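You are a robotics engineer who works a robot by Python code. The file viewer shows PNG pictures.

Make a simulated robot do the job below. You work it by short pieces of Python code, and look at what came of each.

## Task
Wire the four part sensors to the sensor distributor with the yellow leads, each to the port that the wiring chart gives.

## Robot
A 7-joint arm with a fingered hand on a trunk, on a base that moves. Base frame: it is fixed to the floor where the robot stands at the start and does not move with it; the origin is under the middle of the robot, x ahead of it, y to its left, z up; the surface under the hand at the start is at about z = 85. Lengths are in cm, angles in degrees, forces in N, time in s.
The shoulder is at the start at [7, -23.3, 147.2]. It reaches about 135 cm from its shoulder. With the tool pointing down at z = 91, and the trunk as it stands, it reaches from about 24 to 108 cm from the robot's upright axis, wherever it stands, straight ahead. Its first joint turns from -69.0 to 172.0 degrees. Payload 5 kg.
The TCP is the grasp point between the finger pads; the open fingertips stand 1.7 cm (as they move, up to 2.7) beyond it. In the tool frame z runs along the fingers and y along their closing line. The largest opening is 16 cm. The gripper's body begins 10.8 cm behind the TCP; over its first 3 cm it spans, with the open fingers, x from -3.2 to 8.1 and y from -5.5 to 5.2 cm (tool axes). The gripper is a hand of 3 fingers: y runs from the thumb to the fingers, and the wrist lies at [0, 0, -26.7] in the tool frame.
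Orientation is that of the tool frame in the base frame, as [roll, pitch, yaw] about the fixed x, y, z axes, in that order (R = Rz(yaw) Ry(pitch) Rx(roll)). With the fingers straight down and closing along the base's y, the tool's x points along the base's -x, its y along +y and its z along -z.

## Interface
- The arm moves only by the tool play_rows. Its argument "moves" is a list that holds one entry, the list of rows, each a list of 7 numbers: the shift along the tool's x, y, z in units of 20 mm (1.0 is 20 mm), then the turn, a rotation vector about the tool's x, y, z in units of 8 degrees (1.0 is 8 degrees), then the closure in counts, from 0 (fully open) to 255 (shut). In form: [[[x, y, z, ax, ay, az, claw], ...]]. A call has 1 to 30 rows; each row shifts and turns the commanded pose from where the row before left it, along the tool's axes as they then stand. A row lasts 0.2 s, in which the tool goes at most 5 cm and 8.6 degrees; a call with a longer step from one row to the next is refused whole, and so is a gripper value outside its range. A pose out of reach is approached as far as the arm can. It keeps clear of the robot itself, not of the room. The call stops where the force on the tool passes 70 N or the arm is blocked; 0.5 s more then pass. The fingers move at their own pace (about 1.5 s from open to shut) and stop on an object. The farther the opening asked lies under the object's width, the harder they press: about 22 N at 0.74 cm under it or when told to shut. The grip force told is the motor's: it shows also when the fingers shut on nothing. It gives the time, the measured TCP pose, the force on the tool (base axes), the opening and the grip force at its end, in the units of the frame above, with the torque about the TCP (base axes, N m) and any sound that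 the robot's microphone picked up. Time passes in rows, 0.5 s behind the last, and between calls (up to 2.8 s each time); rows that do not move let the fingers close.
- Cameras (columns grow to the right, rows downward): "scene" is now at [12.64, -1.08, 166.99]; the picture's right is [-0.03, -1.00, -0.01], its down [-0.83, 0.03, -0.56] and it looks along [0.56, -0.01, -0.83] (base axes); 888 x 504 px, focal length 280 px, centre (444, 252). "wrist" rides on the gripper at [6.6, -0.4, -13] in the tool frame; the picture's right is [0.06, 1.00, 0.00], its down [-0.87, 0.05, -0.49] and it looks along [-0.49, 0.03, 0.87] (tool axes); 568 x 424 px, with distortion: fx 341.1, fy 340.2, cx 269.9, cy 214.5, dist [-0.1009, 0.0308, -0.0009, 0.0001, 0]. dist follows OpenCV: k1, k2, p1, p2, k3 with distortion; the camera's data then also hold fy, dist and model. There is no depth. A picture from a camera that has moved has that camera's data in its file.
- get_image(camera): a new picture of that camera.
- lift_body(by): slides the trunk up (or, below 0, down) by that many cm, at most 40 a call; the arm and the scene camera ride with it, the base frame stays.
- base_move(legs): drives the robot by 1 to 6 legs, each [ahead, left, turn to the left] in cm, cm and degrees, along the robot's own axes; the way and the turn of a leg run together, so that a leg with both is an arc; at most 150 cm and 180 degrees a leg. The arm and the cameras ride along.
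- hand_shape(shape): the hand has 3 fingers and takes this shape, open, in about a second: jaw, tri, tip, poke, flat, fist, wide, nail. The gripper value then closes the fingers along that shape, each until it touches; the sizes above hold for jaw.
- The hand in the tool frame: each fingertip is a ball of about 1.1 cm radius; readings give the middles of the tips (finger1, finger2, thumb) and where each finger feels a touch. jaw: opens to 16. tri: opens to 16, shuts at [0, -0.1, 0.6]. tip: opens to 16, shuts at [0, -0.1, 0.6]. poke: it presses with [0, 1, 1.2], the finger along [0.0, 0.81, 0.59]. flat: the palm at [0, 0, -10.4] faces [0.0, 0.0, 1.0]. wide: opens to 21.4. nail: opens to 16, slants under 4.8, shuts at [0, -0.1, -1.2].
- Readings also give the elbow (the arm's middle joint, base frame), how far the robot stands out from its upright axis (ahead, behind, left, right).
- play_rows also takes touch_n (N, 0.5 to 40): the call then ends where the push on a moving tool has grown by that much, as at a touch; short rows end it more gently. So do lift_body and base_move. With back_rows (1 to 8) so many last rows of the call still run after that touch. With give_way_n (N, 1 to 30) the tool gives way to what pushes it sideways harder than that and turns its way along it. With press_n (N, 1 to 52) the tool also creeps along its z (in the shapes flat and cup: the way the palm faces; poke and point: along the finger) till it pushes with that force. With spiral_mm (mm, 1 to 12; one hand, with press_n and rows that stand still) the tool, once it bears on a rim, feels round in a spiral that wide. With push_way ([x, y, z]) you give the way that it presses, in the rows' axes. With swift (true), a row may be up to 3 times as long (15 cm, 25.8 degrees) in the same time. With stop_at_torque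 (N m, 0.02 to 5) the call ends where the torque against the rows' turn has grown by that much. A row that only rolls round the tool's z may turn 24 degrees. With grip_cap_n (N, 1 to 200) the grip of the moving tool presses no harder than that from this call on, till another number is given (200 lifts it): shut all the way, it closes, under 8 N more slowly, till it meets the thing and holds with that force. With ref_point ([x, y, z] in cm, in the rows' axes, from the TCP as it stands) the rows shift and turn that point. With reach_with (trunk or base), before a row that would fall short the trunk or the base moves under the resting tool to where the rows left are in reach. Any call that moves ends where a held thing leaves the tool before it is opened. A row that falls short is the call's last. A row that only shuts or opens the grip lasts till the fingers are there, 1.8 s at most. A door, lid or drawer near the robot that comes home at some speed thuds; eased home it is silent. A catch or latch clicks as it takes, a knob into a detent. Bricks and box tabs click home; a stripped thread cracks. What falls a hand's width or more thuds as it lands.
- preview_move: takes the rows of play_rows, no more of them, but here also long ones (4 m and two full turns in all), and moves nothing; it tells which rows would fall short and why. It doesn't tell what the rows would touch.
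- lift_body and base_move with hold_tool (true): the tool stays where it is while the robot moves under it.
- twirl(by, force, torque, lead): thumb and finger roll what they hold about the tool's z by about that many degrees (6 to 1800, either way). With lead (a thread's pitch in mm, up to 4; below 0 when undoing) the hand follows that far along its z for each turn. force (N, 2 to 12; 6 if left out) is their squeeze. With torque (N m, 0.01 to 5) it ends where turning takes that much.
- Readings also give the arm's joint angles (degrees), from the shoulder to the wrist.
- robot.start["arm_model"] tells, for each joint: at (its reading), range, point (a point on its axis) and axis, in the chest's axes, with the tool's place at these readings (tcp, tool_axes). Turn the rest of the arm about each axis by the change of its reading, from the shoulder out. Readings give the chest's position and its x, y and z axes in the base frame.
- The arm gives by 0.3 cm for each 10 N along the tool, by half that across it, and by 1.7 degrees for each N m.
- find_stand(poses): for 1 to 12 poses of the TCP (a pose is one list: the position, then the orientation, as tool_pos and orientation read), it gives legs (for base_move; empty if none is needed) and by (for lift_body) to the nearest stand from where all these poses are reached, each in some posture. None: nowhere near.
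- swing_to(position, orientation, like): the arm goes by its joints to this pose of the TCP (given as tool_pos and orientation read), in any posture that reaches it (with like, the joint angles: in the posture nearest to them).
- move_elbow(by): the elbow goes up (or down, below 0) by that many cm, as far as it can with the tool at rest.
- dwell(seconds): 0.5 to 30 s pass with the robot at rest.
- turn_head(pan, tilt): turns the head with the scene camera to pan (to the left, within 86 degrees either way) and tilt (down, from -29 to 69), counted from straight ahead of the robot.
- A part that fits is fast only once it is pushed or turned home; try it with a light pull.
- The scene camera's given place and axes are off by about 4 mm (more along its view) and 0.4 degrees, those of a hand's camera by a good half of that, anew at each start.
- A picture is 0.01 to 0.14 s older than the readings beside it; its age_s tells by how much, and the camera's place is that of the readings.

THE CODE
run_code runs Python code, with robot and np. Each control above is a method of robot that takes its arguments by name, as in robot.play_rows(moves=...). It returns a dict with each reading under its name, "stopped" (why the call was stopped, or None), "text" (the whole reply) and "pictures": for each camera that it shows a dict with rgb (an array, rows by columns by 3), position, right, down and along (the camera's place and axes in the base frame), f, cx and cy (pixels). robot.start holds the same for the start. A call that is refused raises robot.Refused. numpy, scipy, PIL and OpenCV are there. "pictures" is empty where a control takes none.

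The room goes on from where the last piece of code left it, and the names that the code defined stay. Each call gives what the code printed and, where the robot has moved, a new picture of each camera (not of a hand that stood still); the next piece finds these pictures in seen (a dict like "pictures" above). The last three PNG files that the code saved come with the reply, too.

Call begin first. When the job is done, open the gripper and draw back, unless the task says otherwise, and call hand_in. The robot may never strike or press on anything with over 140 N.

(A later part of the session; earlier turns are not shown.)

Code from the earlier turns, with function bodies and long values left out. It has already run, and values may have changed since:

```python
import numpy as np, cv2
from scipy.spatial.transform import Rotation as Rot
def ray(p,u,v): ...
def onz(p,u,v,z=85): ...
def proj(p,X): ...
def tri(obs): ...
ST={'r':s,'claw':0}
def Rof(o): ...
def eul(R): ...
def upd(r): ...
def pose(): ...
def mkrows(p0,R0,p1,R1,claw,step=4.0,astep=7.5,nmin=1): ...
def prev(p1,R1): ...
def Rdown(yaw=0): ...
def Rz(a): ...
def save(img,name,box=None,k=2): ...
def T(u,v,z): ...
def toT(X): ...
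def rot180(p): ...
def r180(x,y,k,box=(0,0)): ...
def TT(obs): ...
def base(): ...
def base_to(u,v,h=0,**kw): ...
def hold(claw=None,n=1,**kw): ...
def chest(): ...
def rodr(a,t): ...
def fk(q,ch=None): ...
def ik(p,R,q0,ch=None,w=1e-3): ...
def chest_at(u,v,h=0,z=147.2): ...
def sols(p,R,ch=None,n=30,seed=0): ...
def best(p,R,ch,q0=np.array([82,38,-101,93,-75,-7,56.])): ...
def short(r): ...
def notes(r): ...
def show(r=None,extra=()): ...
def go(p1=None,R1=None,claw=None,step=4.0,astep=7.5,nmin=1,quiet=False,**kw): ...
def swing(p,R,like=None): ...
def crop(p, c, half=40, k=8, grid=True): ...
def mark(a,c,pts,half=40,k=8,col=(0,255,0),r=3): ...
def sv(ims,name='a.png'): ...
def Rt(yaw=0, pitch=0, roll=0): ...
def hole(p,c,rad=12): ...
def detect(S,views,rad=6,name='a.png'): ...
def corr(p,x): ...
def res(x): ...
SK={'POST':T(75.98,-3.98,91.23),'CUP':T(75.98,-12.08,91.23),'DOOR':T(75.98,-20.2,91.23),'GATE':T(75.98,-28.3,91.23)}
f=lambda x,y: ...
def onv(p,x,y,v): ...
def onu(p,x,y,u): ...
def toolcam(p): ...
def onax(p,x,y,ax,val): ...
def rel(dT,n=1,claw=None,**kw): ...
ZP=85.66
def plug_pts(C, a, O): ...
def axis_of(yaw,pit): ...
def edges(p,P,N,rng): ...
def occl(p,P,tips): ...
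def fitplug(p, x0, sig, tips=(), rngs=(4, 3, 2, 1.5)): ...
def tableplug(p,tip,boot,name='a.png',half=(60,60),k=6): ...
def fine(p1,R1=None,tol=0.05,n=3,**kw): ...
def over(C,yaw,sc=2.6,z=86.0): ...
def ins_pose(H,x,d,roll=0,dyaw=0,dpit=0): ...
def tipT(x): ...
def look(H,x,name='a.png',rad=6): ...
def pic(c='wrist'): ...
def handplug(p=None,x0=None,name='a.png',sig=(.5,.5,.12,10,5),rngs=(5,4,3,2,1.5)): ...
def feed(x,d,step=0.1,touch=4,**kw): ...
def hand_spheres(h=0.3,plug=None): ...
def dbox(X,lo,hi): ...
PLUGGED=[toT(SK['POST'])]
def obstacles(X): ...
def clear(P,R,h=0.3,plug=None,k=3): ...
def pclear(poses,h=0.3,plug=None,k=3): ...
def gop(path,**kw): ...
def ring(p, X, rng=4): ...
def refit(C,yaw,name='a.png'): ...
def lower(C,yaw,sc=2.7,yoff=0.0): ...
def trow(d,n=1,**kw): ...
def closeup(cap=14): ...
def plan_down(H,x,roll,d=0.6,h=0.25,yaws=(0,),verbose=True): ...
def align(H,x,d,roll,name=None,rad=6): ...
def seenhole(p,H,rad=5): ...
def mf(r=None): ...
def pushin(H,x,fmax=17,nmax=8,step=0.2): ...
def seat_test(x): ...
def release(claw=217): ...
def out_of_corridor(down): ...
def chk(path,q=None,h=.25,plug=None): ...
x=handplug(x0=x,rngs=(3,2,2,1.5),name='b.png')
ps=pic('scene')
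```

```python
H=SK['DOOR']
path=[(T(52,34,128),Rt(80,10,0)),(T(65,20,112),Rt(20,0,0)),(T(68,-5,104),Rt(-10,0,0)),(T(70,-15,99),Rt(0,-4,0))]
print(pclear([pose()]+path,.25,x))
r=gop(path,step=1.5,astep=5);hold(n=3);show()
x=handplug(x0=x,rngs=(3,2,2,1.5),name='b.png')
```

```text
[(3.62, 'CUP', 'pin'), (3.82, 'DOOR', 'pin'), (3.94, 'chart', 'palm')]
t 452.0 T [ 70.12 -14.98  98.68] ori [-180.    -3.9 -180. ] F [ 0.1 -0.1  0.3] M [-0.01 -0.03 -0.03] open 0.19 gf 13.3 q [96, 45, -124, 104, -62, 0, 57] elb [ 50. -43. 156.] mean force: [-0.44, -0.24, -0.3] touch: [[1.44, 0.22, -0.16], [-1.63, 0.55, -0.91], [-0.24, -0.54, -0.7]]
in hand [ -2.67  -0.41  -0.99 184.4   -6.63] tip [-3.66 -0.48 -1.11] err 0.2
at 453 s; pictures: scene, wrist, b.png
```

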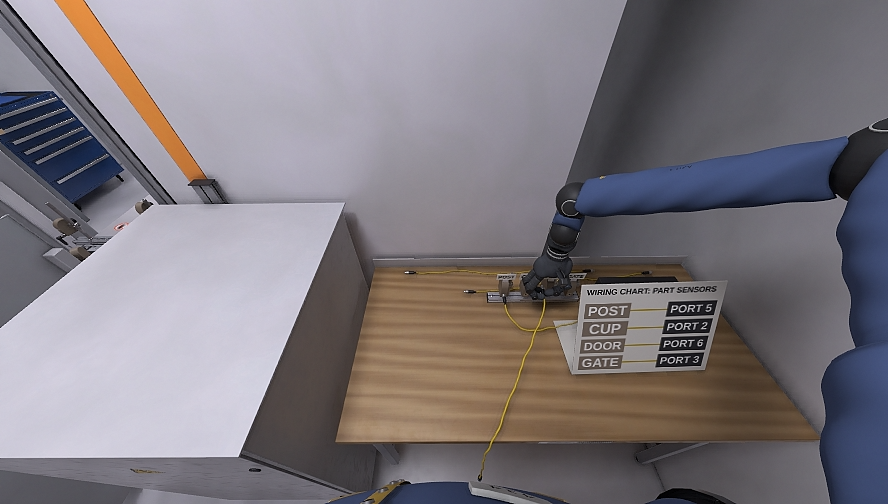

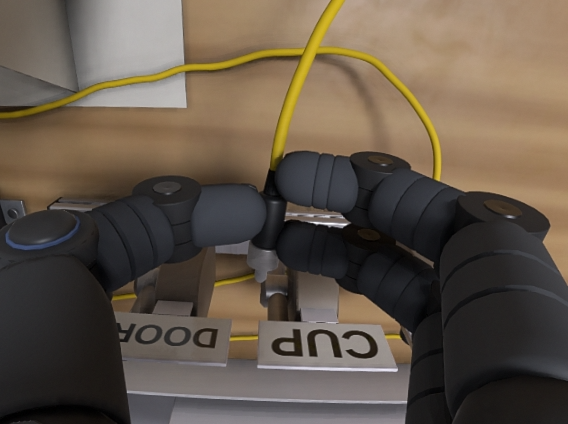

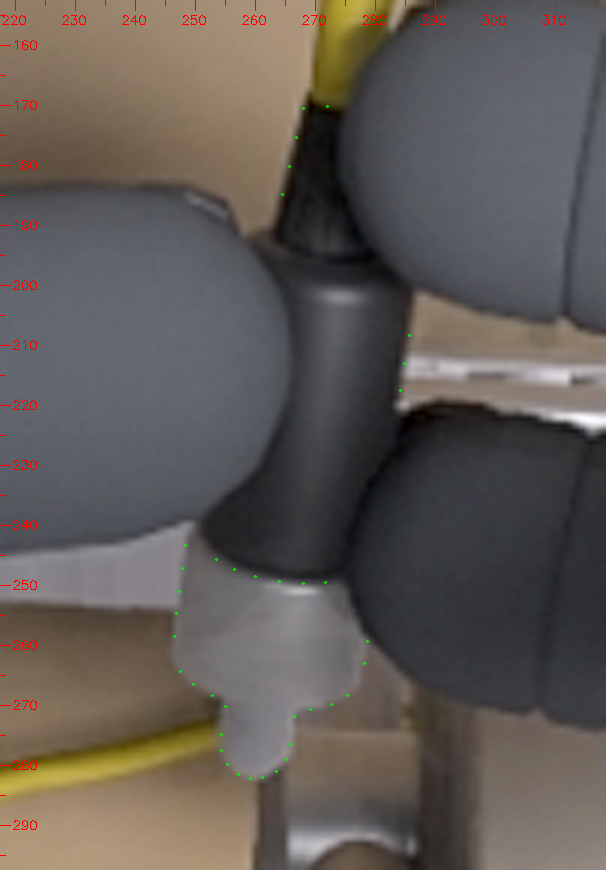

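```python
def Rl(yaw,lu=0,lv=0):
    # lean the wrist toward +u by lu and toward +v by lv degrees
    return Rot.from_rotvec(np.radians(T(-lv,lu,0))).as_matrix()@Rt(yaw)
chk([(T(69,-5,112),Rl(0,-10,-5)),(T(68,5,130),Rl(0,-20,-12)),(T(68,12,143),Rl(-5,-25,-15)),(T(64,18,144),Rl(-55,-22,-15)),(T(66,5,128),Rl(-55,-15,-8)),(T(68,-10,110),Rl(-50,-5,0))],plug=x)
```

```text
[ 69.  -5. 112.] 23 [ 104.   47. -119.  121.  -61.   -9.   70.] [ 48. -45. 163.]
   [ 68.   5. 130.] 13 [108.  46. -99. 131. -71.  -7.  84.] [ 48. -44. 166.]
   [ 68.  12. 143.] 13 [119.  40. -96. 131. -71.  -0.  98.] [ 48. -39. 176.]
   [ 64.  18. 144.] 13 [121.  33. -94. 131. -71.   3. 157.] [ 51. -34. 179.]
   [ 66.   5. 128.] 14 [ 112.   43. -106.  130.  -70.   -3.  142.] [ 49. -41. 170.]
   [ 68. -10. 110.] 22 [ 107.   46. -125.  119.  -62.   -5.  118.] [ 48. -44. 164.]
[(3.45, 'CUP', 'pin'), (3.66, 'DOOR', 'pin'), (4.07, 'chart', 'palm')]
at 453 s; pictures: none, as the robot has not moved
```

```python
r=gop([(T(69,-5,112),Rl(0,-10,-5)),(T(68,5,130),Rl(0,-20,-12)),(T(68,12,141),Rl(-5,-25,-15))],step=1.0,astep=3,touch_n=4);hold(n=4);show()
x=handplug(x0=x,rngs=(3,2,2,1.5),name='b.png')
```

```text
t 479.4 T [ 68.09  11.97 141.03] ori [162.   23.1 171.4] F [-0.1  0.  -0.6] M [ 0.01 -0.01  0.01] open 0.21 gf 12.9 q [123, 39, -102, 131, -66, -1, 99] elb [ 47. -38. 178.] mean force: [-0.07, 0.08, -0.34] touch: [[1.34, 0.3, -0.18], [-1.63, 0.48, -0.98], [-0.24, -0.59, -0.66]]
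in hand [ -2.66  -0.39  -0.98 184.03  -5.93] tip [-3.65 -0.46 -1.08] err 0.03
at 480 s; pictures: scene, wrist, b.png
```

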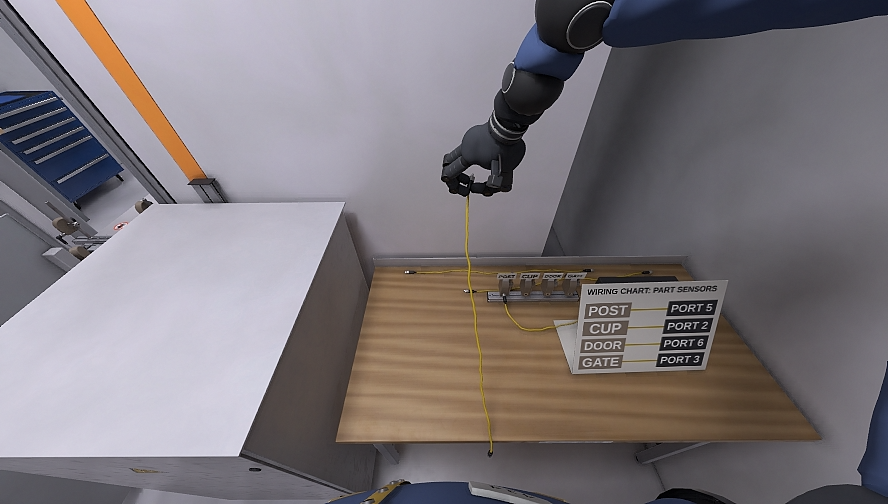

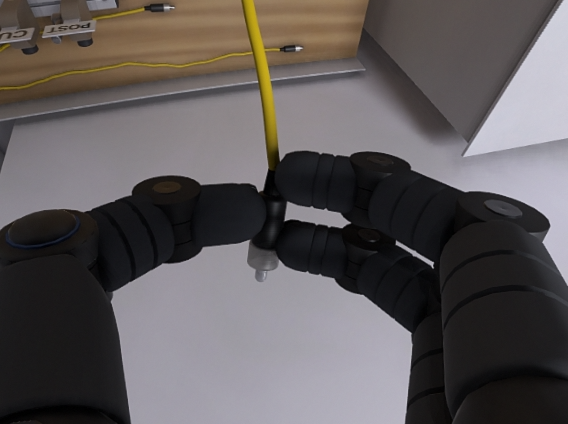

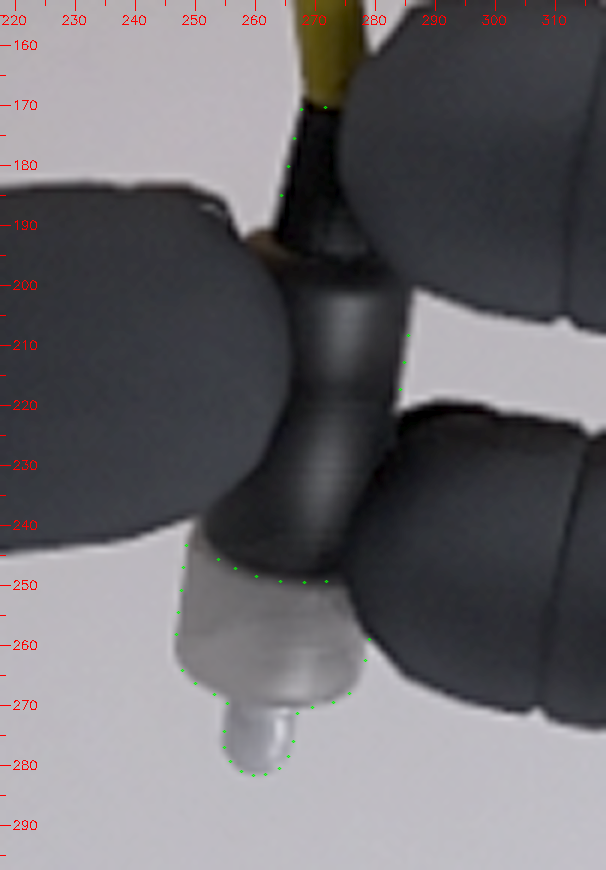

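```python
path=[(T(80,20,143),Rl(-5,-28,-15)),(T(82,36,146),Rl(-15,-32,-20))]
chk(path,plug=x)
r=gop(path,step=0.8,astep=3,touch_n=3);hold(n=4);show()
```

```text
[ 80.  20. 143.] 29 [ 127.   27. -113.  115.  -55.   -0.   94.] [ 50. -28. 184.]
   [ 82.  36. 146.] 35 [ 128.   13. -112.  106.  -49.   -2.  112.] [ 53. -15. 187.]
[(11.98, 'back', 'pin'), (24.94, 'cab', 'f1'), (36.12, 'gus-30', 'th')]
t 498.0 T [ 81.82  36.19 146.08] ori [150.5  24.7 158.7] F [-0.5 -0.2 -1. ] M [ 0.    0.   -0.01] open 0.21 gf 13.2 q [118, 15, -99, 105, -62, -7, 108] elb [ 57. -17. 180.] mean force: [-0.24, -0.16, -0.47] touch: [[1.38, 0.33, -0.19], [-1.52, 0.49, -0.93], [-0.18, -0.6, -0.61]]
at 498 s; pictures: scene, wrist
```

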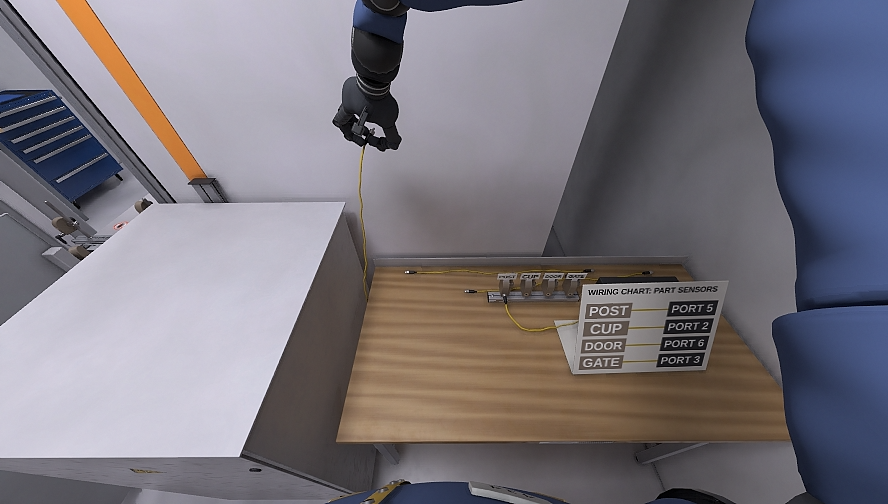

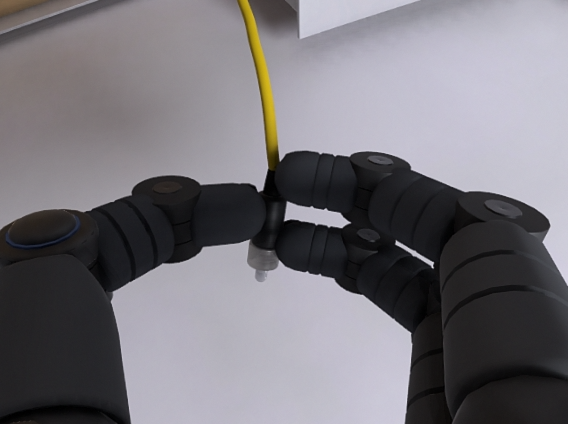

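```python
ps=pic('scene');sv([crop(ps,(375,300),(60,50),8)])
print(toT(onz(ps,367,310,85.3)))
```

```text
[73.86 46.17 85.3 ]
at 502 s; pictures: a.png
```

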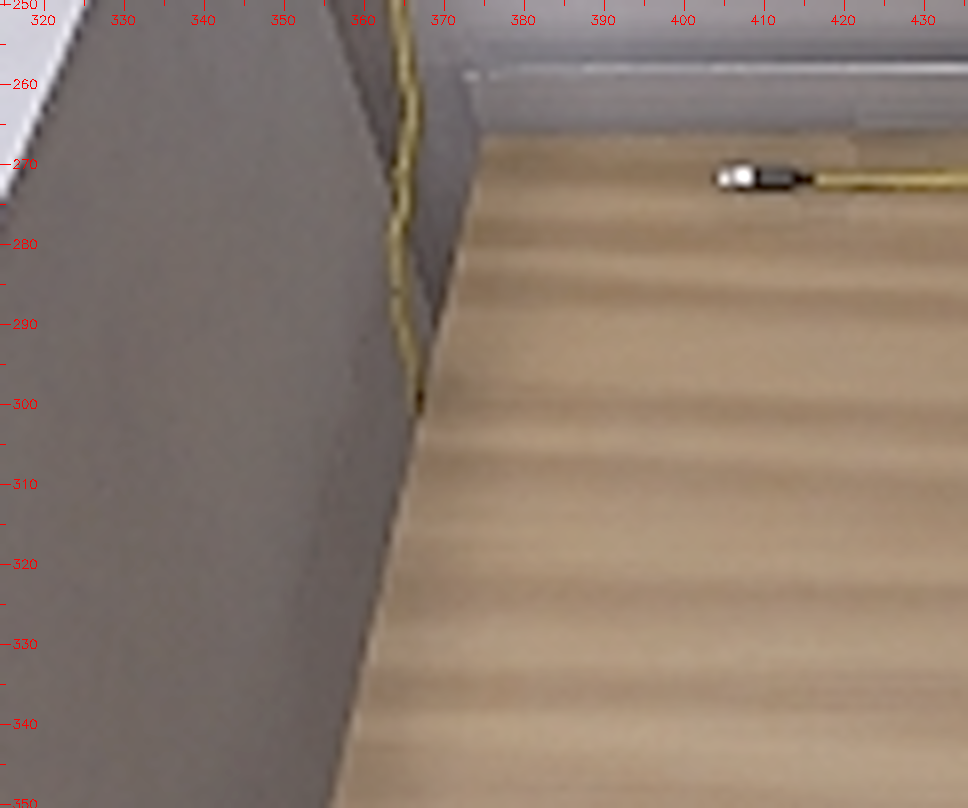

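```python
path=[(T(62,30,142),Rl(-45,-24,-15)),(T(60,5,128),Rl(-50,-12,-8)),(T(66,-12,118),Rl(-50,-5,0))]
chk(path,plug=x)
r=gop(path,step=1.0,astep=3,touch_n=3);hold(n=4);show()
```

```text
[ 62.  30. 142.] 14 [122.  19. -95. 128. -70.  -2. 158.] [ 55. -20. 182.]
   [ 60.   5. 128.] 7 [ 114.   44. -106.  137.  -70.   -0.  142.] [ 48. -42. 171.]
   [ 66. -12. 118.] 19 [ 118.   50. -128.  123.  -65.    1.  119.] [ 43. -46. 170.]
[(8.71, 'chart', 'th'), (12.15, 'back', 'pin'), (14.89, 'gus-30', 'th')]
t 535.9 T [ 66.09 -11.93 117.96] ori [176.    3.7 130.3] F [-0.3  0.1 -1.4] M [0.   0.01 0.01] open 0.17 gf 13.3 q [110, 52, -116, 124, -73, -1, 119] elb [ 43. -48. 165.] mean force: [-0.1, -0.1, -0.29] touch: [[1.4, 0.26, -0.18], [-1.54, 0.48, -0.93], [-0.32, -0.52, -0.58]]
at 536 s; pictures: scene, wrist
```

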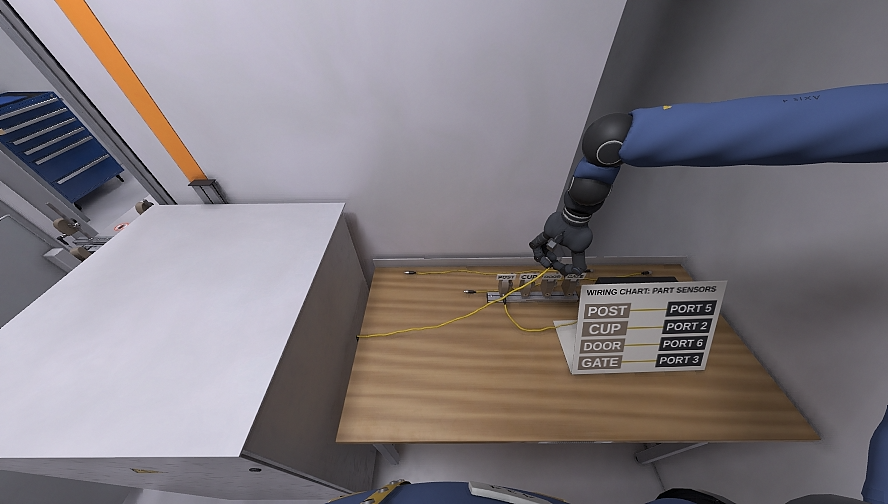

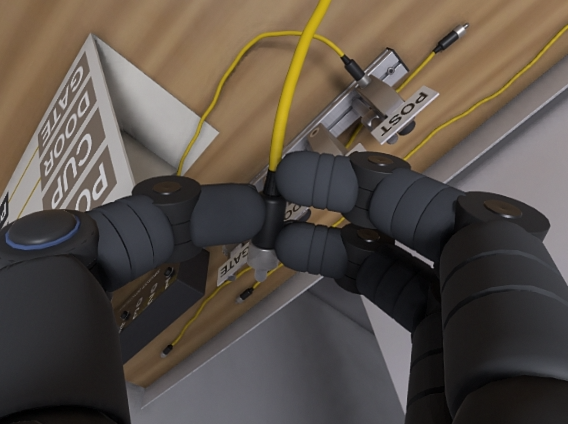

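```python
path=[(T(72,-22,114),Rl(-45,0,0)),(T(73,-32,110),Rl(-35,4,-4))]
print(pclear([pose()]+path,.25,x))
r=gop(path,step=0.7,astep=3,touch_n=3);hold(n=3);show()
if not r['stopped']:
    r=base_to(1,6,0,hold_tool=True);hold(n=2);show()
    r=upd(robot.turn_head(pan=0,tilt=48))
    x=handplug(x0=x,rngs=(2,2,1.5),name='b.png')
```

```text
[(3.2, 'chart', 'th'), (8.29, 'gus-30', 'th'), (8.68, 'GATE', 'f2')]
t 546.9 T [ 72.92 -31.97 109.98] ori [178.9  -5.4 144.8] F [ 0.3  0.1 -0.6] M [ 0.    0.   -0.01] open 0.17 gf 12.8 q [107, 59, -124, 98, -70, 11, 73] elb [ 39. -52. 161.] mean force: [0.05, 0.04, -0.33] touch: [[1.38, 0.33, -0.16], [-1.62, 0.51, -0.92], [-0.23, -0.56, -0.62]]
base (array([1.15, 5.71]), 0.1999999999999993) None
t 550.2 T [ 72.91 -32.23 109.97] ori [178.9  -5.4 145. ] F [ 0.5 -0.5 -0.7] M [-0.03 -0.02 -0.01] open 0.17 gf 13.0 q [104, 53, -121, 104, -69, 9, 84] elb [ 44. -60. 161.] mean force: [-0.18, -0.21, -0.46] touch: [[1.37, 0.33, -0.24], [-1.6, 0.48, -0.9], [-0.34, -0.54, -0.61]]
in hand [ -2.69  -0.41  -0.93 184.37  -6.5 ] tip [-3.68 -0.49 -1.04] err 0.1
at 551 s; pictures: scene, wrist, b.png
```

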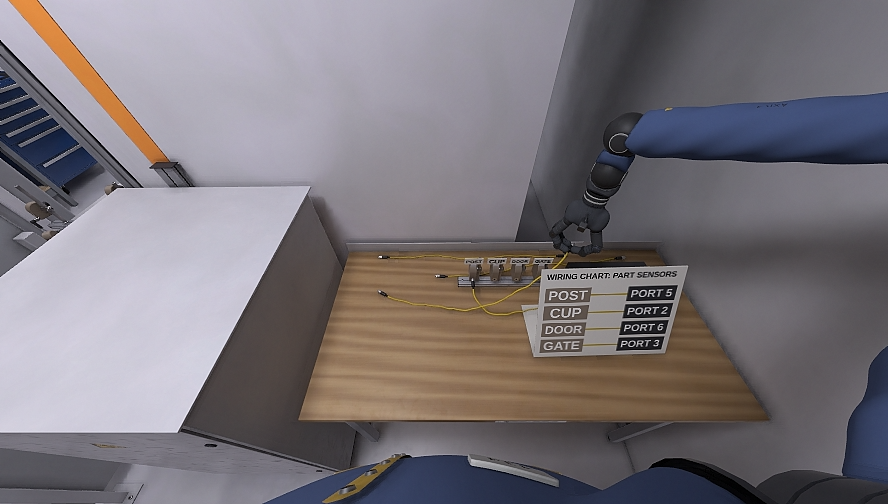

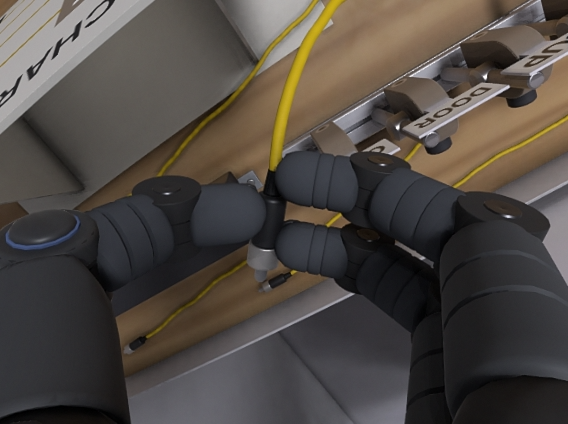

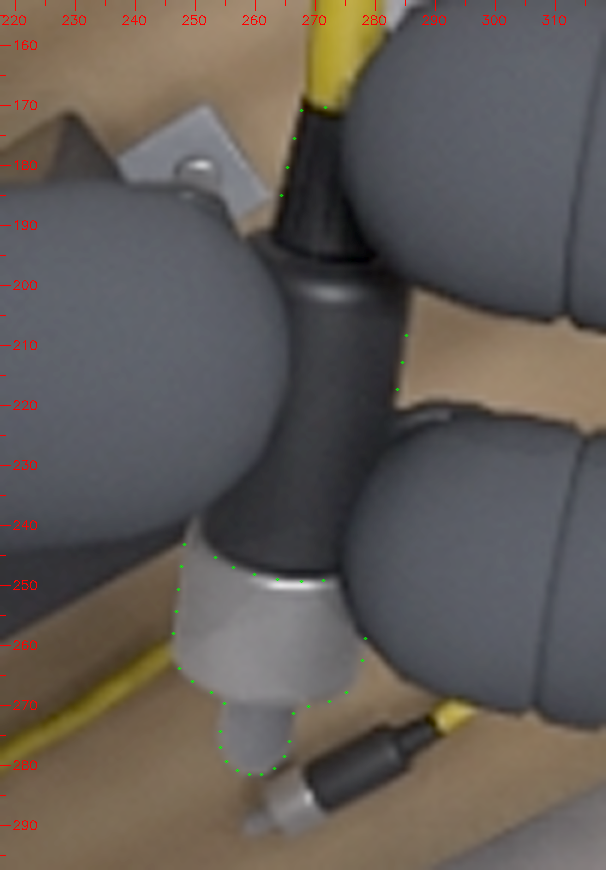

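```python
H=T(75.9,-64.08,91.33)
for roll in (-20,-25,-30):
    print('roll',roll,'in',clear(*ins_pose(H,x,-1.0,roll),0.2,None,3),'open',clear(*ins_pose(H,x,-1.0,roll),1.0,None,3))
roll=-26
down=plan_down(H,x,roll,d=0.8)
chk(down,plug=x)
```

```text
roll -20 in [(0.11, 'dist', 'f2'), (0.96, 'plug-60', 'f2'), (4.25, 'cap1', 'f2')] open [(0.2, 'dist', 'f2'), (0.67, 'plug-60', 'f2'), (3.7, 'cap1', 'f2')]
roll -25 in [(0.15, 'dist', 'f2'), (1.22, 'plug-60', 'f2'), (2.29, 'wall', 'wrist')] open [(0.29, 'dist', 'f2'), (0.93, 'plug-60', 'f2'), (2.29, 'wall', 'wrist')]
roll -30 in [(-0.44, 'wall', 'wrist'), (0.23, 'dist', 'f2'), (1.48, 'plug-60', 'f2')] open [(-0.44, 'wall', 'wrist'), (0.29, 'dist', 'f2'), (1.19, 'plug-60', 'f2')]
1.2 [ 1.68 70.25 -4.    0.  ]
3 [ 1.69 70.25 -8.    0.  ]
5.5 [  1.66  70.25 -14.     0.  ]
8 [  1.66  70.25 -14.     0.  ]
12 [  1.66  70.25 -14.     0.  ]
18 [  1.68  70.25 -10.     0.  ]
[(0.9, 'dist', 'pin'), (1.26, 'plug-60', 'f2'), (1.73, 'wall', 'wrist'), (1.85, 'chart', 'f1')]
   [ 70. -64. 109.] 6 [ 102.   54. -141.   57.  -78.   54.  -10.] [ 43. -62. 158.]
   [ 70. -64. 103.] 5 [  93.   48. -142.   47.  -79.   60.  -15.] [ 48. -58. 153.]
   [ 70. -64.  99.] 7 [  88.   47. -140.   43.  -77.   61.  -15.] [ 48. -57. 150.]
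   [ 70. -64.  96.] 7 [  84.   46. -140.   40.  -77.   62.  -16.] [ 49. -56. 147.]
   [ 70. -64.  94.] 16 [  84.   52. -131.   48.  -68.   52.   -9.] [ 45. -60. 148.]
   [ 70. -64.  92.] 21 [  82.   56. -126.   52.  -63.   47.   -6.] [ 42. -62. 147.]
   [ 71. -64.  91.] 24 [  81.   57. -123.   53.  -60.   44.   -5.] [ 41. -63. 147.]
[(0.9, 'dist', 'pin'), (1.26, 'plug-60', 'f2'), (1.73, 'wall', 'wrist')]
at 551 s; pictures: none, as the robot has not moved
```

```python
roll=-17
down=plan_down(H,x,roll,d=0.8)
mid=(T(72,-50,109),Rl(-15,8,-10))
print(pclear([pose(),mid,down[0]],.25,x))
r=gop([mid,down[0]],step=0.8,astep=3,touch_n=3);hold(n=2);show()
ps=pic('scene');save(ps,'b.png',box=(330,200,730,400),k=3)
if not r['stopped'] and not short(r):
    r=gop(down[1:],step=0.7,astep=3,touch_n=3);hold(n=3);show()
    p,a=look(H,x)
```

```text
1.2 [ 1.57 70.5  -4.    0.  ]
3 [ 2.14 69.75 -8.    0.  ]
5.5 [  2.13  69.75 -14.     0.  ]
8 [  2.13  69.75 -14.     0.  ]
12 [  2.13  69.75 -14.     0.  ]
18 [  2.12  70.75 -10.     0.  ]
[(0.76, 'plug-60', 'f2'), (0.9, 'dist', 'pin'), (2.36, 'chart', 'f1'), (4.42, 'cap1', 'f2')]
[(2.36, 'chart', 'f1'), (6.89, 'wall', 'wrist'), (7.77, 'gus-56', 'f1')]
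t 566.6 T [ 70.72 -63.77 108.91] ori [ 161.7  -14.8 -173.4] F [-1.2  0.2 -1.3] M [ 0.    0.01 -0.01] open 0.17 gf 13.0 q [106, 57, -138, 65, -78, 40, -2] elb [ 41. -62. 160.] mean force: [0.24, 0.37, -0.46] touch: [[1.35, 0.34, -0.23], [-1.55, 0.47, -0.86], [-0.31, -0.62, -0.58]]
t 577.7 T [ 71.51 -63.78  91.  ] ori [ 163.2   -4.8 -174. ] F [-0.3 -0.8  0.3] M [-0.    0.02  0.01] open 0.19 gf 14.4 q [85, 61, -121, 64, -60, 29, 1] elb [ 38. -65. 149.] mean force: [0.0, 0.36, 0.2] touch: [[1.22, 0.29, -0.15], [-1.58, 0.55, -0.84], [-0.3, -0.61, -0.58]]
hole seen at [ 75.9  -64.09  91.33] expected [ 75.9  -64.08  91.33]
tip [ 75.31 -64.16  91.54]
at 578 s; pictures: scene, wrist, b.png, a.png
```

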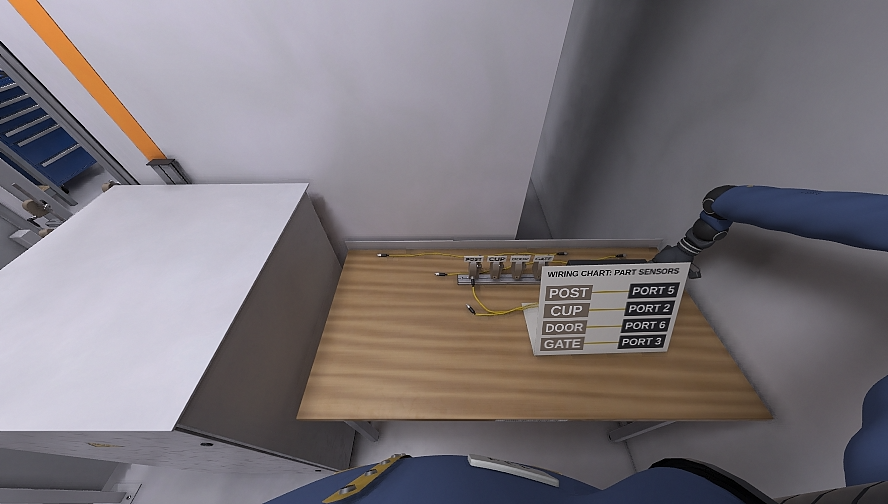

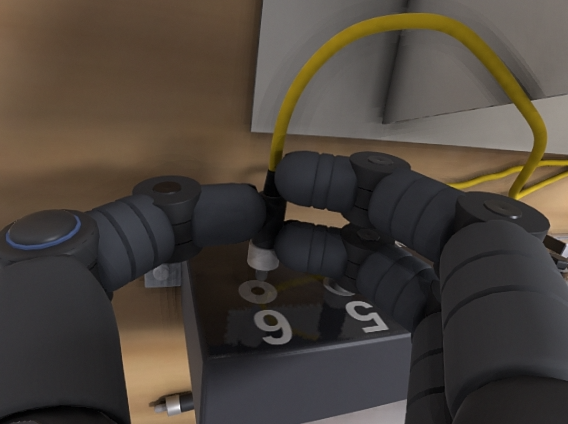

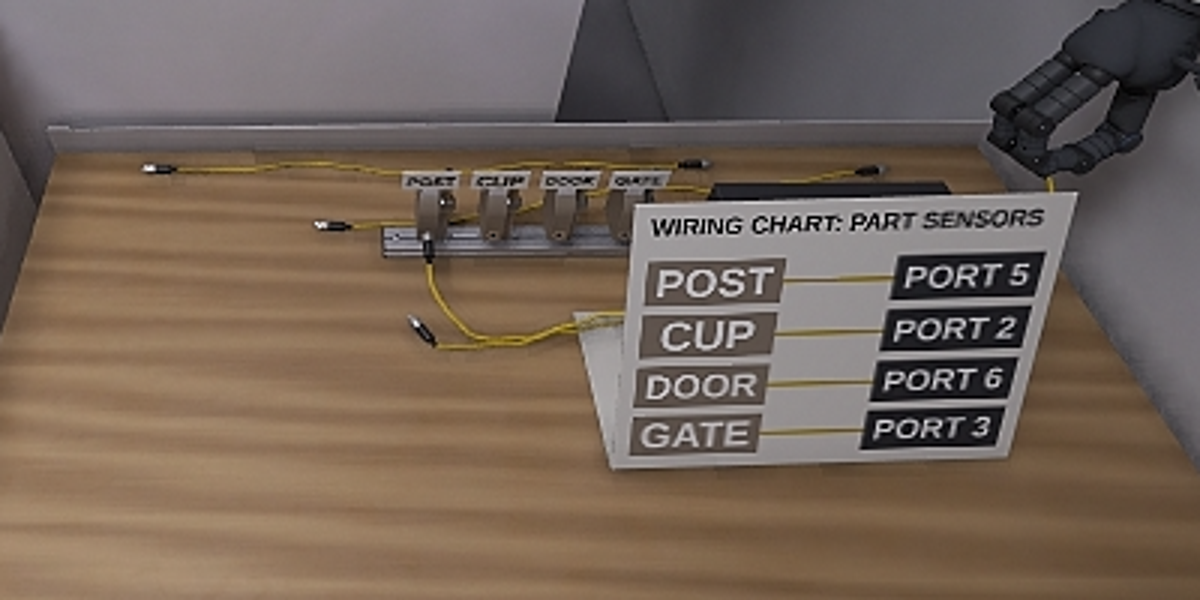

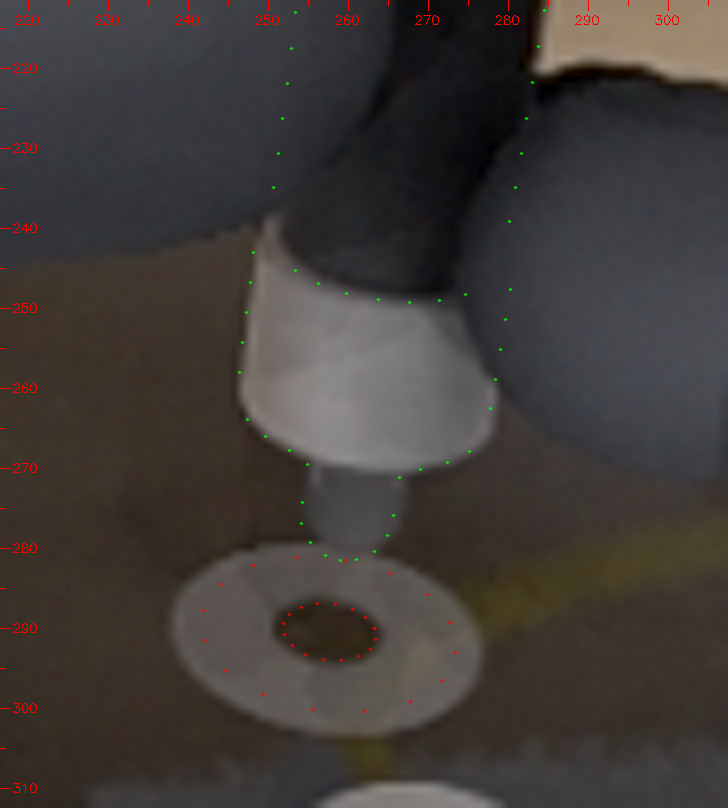

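```python
def nose(H,x,roll,p=None):
    p=p or pic()
    x=handplug(p,x0=x,name=None,sig=(.2,.2,.05,3,1.5),rngs=(2,1.5,1.5))
    H=seenhole(p,H)
    p,a1=align(H,x,0.45,roll);H=seenhole(p,H)
    t=tipT(x);rel([0.15,*(toT(H)-t)[1:]],2);hold(n=2)
    t=tipT(x);e=(toT(H)-t);print('left',e)
    r=rel([e[0]+0.05,*np.clip(e[1:]*0.6,-.1,.1)],4,touch_n=3);r=hold(n=3);print('F',mf())
    p,a2=look(H,x,None);sv([a1,a2]);return H,x
H,x=nose(H,x,roll,p)
```

```text
in hand [ -2.7   -0.39  -0.92 183.95  -7.  ] tip [-3.69 -0.46 -1.04] err 0.2
hole seen at [ 75.9  -64.11  91.3 ] expected [ 75.9  -64.09  91.33]
tip [ 75.57 -64.03  91.28]
left [0.35 0.16 0.09]
F [-0.21  0.31 -0.21]
hole seen at [ 75.9  -64.23  91.52] expected [ 75.9  -64.11  91.3 ]
tip [ 75.87 -64.05  91.42]
at 585 s; pictures: scene, wrist, a.png
```

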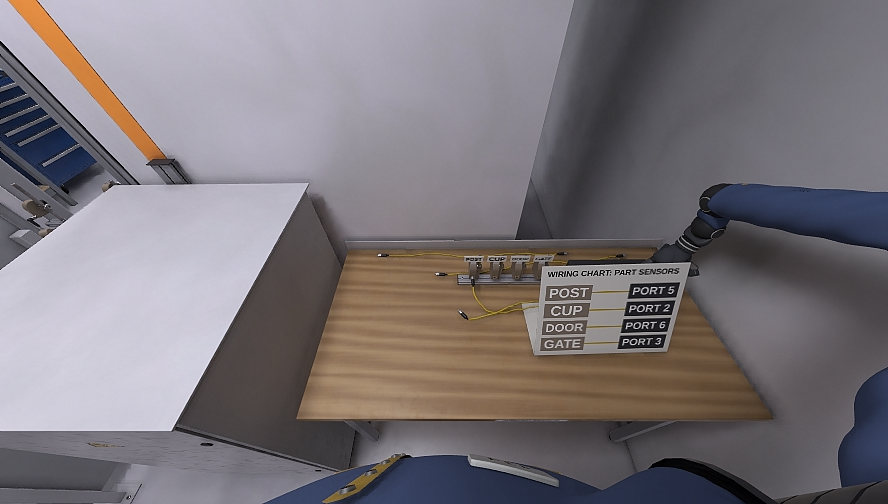

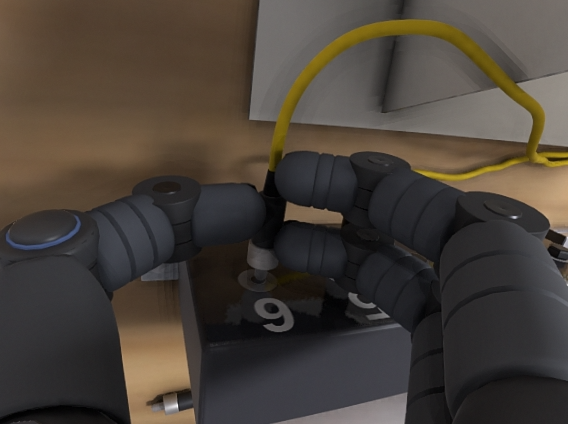

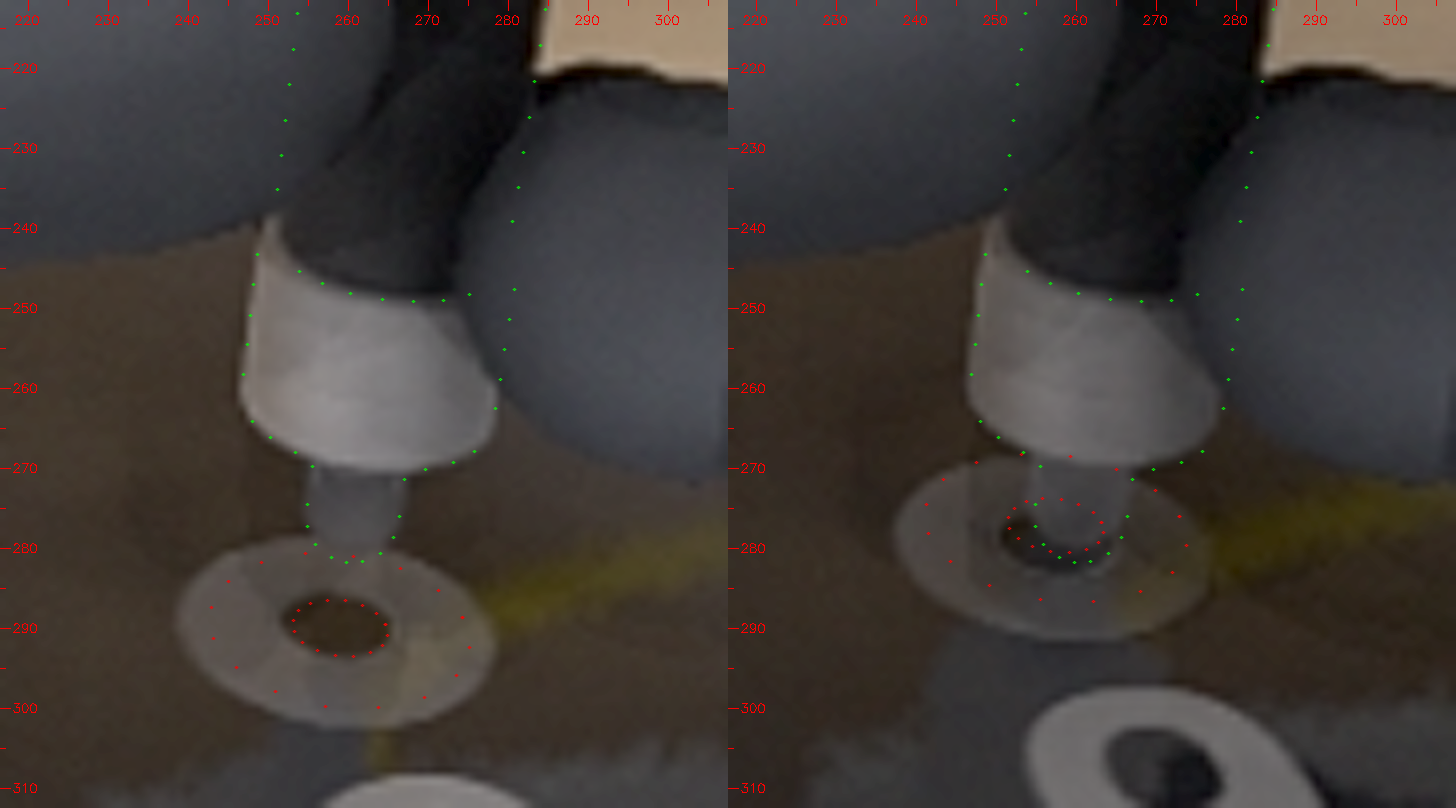

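```python
rel([0,-0.12,0]);hold(n=3);print(tipT(x),mf())
ok=pushin(H,x)
```

```text
[ 76.   -64.2   91.29] [-0.6  -0.19  1.44]
tip [ 76.08 -64.13  91.24] F [-1.91 -0.2   0.61] gf 13.9 0.14 [[1.45, 0.33, -0.18], [-1.61, 0.51, -0.87], [-0.37, -0.58, -0.56]] []
tip [ 76.18 -64.21  91.37] F [-4.24  0.37  0.8 ] gf 14.0 0.13 [[1.35, 0.33, -0.18], [-1.59, 0.56, -0.88], [-0.26, -0.57, -0.54]] []
tip [ 76.42 -64.21  91.36] F [-6.77 -1.89  1.89] gf 14.6 0.07 [[1.36, 0.25, -0.24], [-1.54, 0.46, -0.8], [-0.27, -0.58, -0.52]] []
tip [ 76.41 -64.2   91.35] F [-9.15 -0.82  1.63] gf 14.2 0.03 [[1.26, 0.33, -0.16], [-1.53, 0.48, -0.83], [-0.33, -0.56, -0.58]] []
tip [ 76.54 -64.28  91.41] F [-10.41  -0.83   0.88] gf 14.0 0.0 [[1.18, 0.26, -0.13], [-1.66, 0.52, -0.8], [-0.39, -0.57, -0.43]] []
tip [ 76.85 -64.44  91.35] F [-8.25  0.33  1.89] gf 14.1 0.0 [[1.14, 0.29, -0.21], [-1.61, 0.45, -0.77], [-0.44, -0.59, -0.38]] []
tip [ 76.93 -64.24  91.35] F [-10.34   0.52   0.29] gf 14.0 0.01 [[1.18, 0.29, -0.24], [-1.64, 0.49, -0.87], [-0.36, -0.54, -0.42]] ['heard: snap']
at 597 s; pictures: scene, wrist, a.png
```

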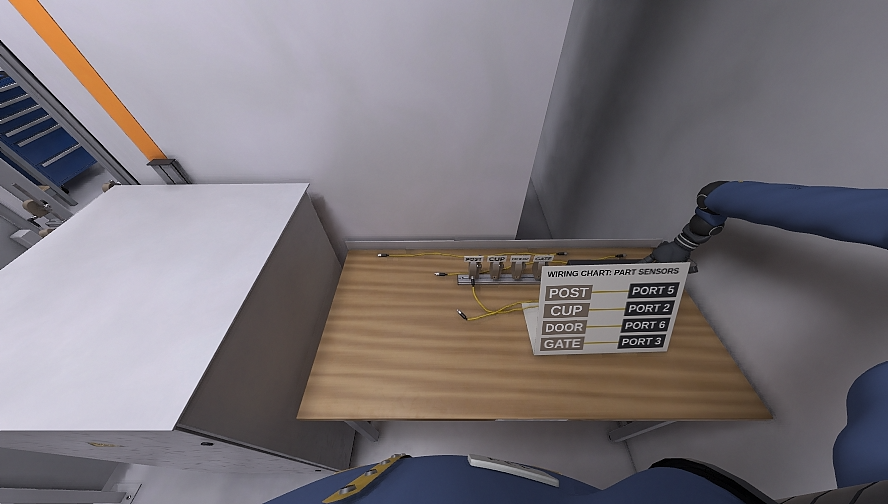

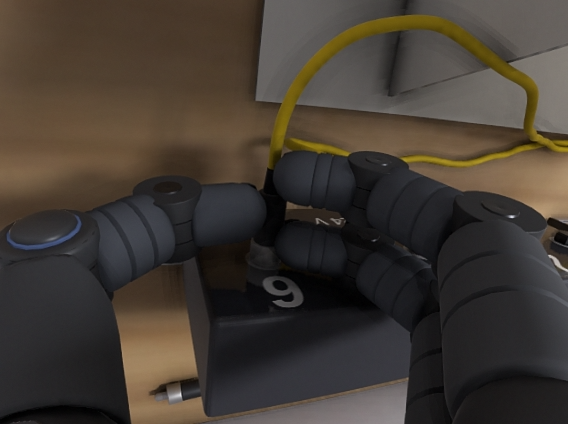

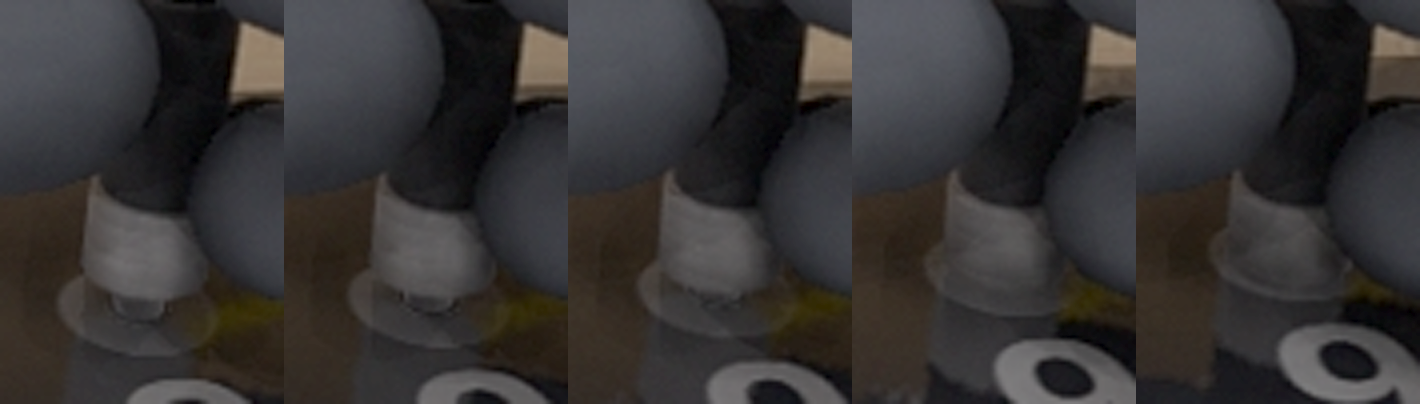

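```python
seat_test(x);release(218);PLUGGED.append(toT(H));hold(n=2);p=pic();save(rot180(p),'a.png',k=2)
```

```text
seat [ 76.96 -64.24  91.33] [-12.5    0.06   0.31] []
pull [ 76.95 -64.22  91.38] [-8.64  1.1  -2.42] []
pull [ 76.94 -64.21  91.37] [-3.38  0.11 -1.56] []
pull [ 76.94 -64.2   91.36] [-2.84  0.53 -1.65] []
pull [ 76.93 -64.19  91.38] [ 0.6   0.59 -2.52] []
pull [ 76.85 -64.23  91.48] [ 4.19  0.03 -2.77] []
rest [ 76.87 -64.26  91.48] [-3.09  1.64 -2.43]
t 609.0 T [ 73.21 -63.92  91.09] ori [ 162.5   -5.3 -173.9] F [ 0.1  0.5 -0.3] M [ 0.01 -0.07  0.02] open 2.32 gf 0.1 q [84, 58, -122, 60, -62, 32, 0] elb [ 40. -63. 148.] mean force: [0.51, -0.3, 0.19]
t 611.5 T [ 73.11 -64.71  93.41] ori [ 162.5   -5.3 -173.9] F [-0.3 -0.1 -0.4] M [ 0.01 -0.02  0.01] open 2.32 gf 0.0 q [87, 59, -122, 60, -64, 32, -2] elb [ 40. -64. 149.]
at 612 s; pictures: scene, wrist, a.png
```

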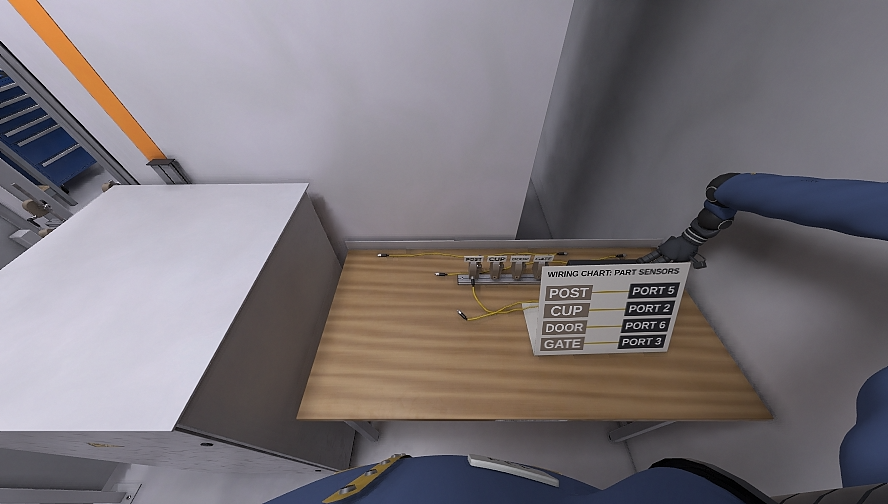

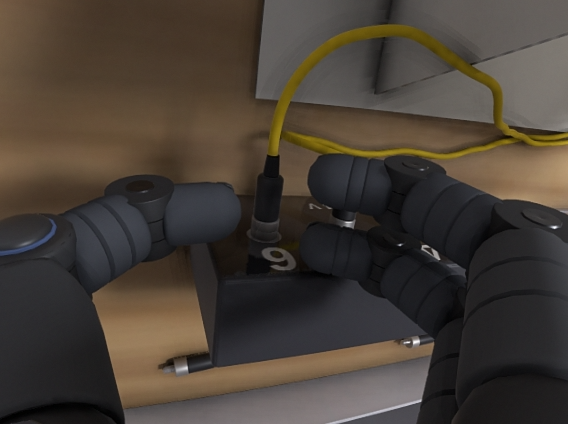

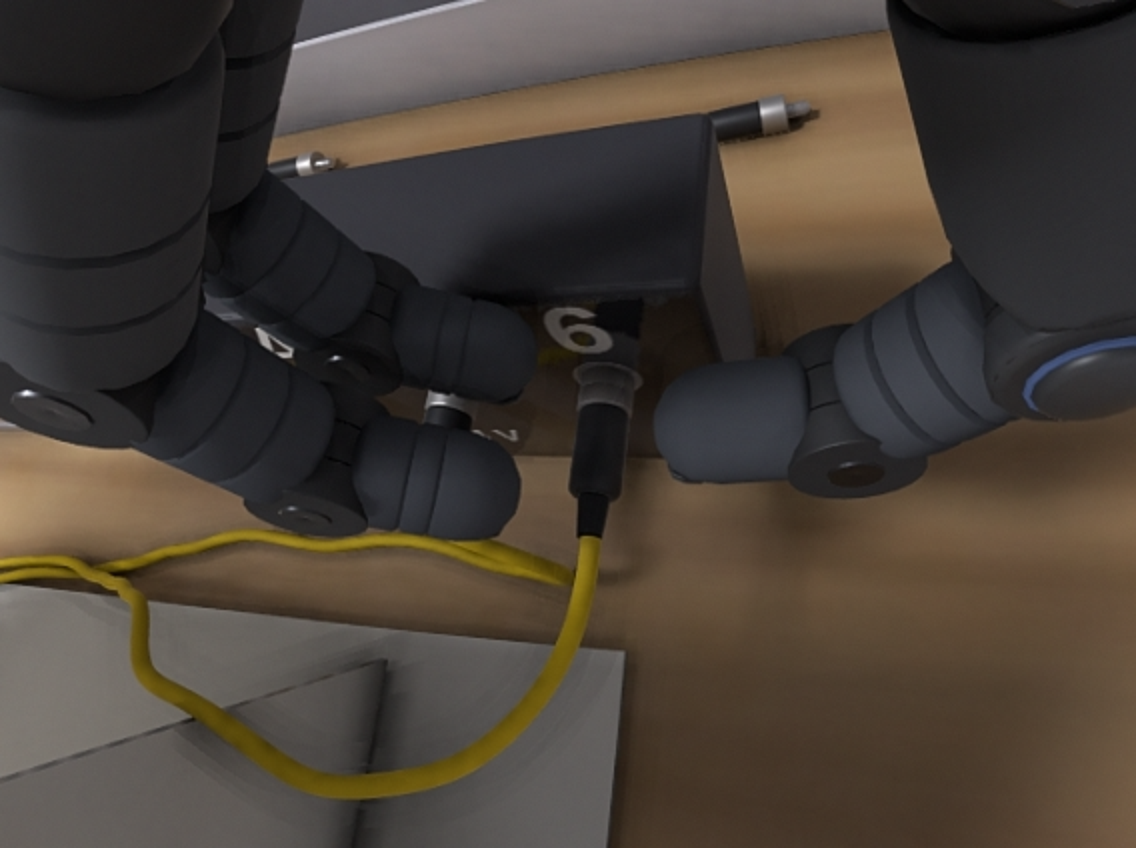

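```python
out_of_corridor(down)
sc_=pic('scene');A=toT(onz(sc_,458,310,ZP));B=toT(onz(sc_,467,319,ZP));print(A,B)
yaw=np.degrees(np.arctan2(*(A-B)[1::-1]));M=(A+B)/2;print(M,yaw)
path=[(T(72,-15,118),Rt(20)),(T(M[0],M[1],108),Rt(yaw)),(T(M[0],M[1],95),Rt(yaw))]
print(pclear([pose()]+path,1.3))
r=gop(path,claw=214,step=3);hold(n=3);show();p=pic();save(p,'a.png',k=2)
```

```text
[(0.38, 'dist', 'f2'), (2.15, 'plug-64', 'f2'), (3.05, 'plug-60', 'f2')]
t 620.5 T [ 71.82 -63.7  108.87] ori [ 161.5  -14.9 -173.7] F [ 0.1 -0.2 -0.8] M [-0.01 -0.02 -0.04] open 2.32 gf 0.0 q [101, 56, -129, 61, -83, 37, -6] elb [ 42. -62. 158.]
t 621.8 T [ 73.83 -60.6  117.96] ori [179.8   0.  180. ] F [-0.4 -0.2 -0.2] M [ 0.02 -0.03  0.  ] open 2.31 gf 0.0 q [113, 67, -123, 88, -79, 9, 20] elb [ 32. -68. 162.]
[66.61  0.53 85.66] [63.   -2.53 85.66]
[64.81 -1.   85.66] 40.2851112721097
[(4.87, 'plug-4', 'th'), (5.89, 'POST', 'th'), (6.54, 'CUP', 'th')]
t 630.1 T [65.07 -1.11 95.09] ori [-180.     0.1 -139.8] F [ 0.1 -0.4 -0.6] M [-0.01  0.03  0.02] open 2.49 gf 0.1 q [89, 25, -120, 109, -61, -10, 42] elb [ 61. -38. 152.] mean force: [0.02, -0.02, 0.15]
at 630 s; pictures: scene, wrist, a.png
```

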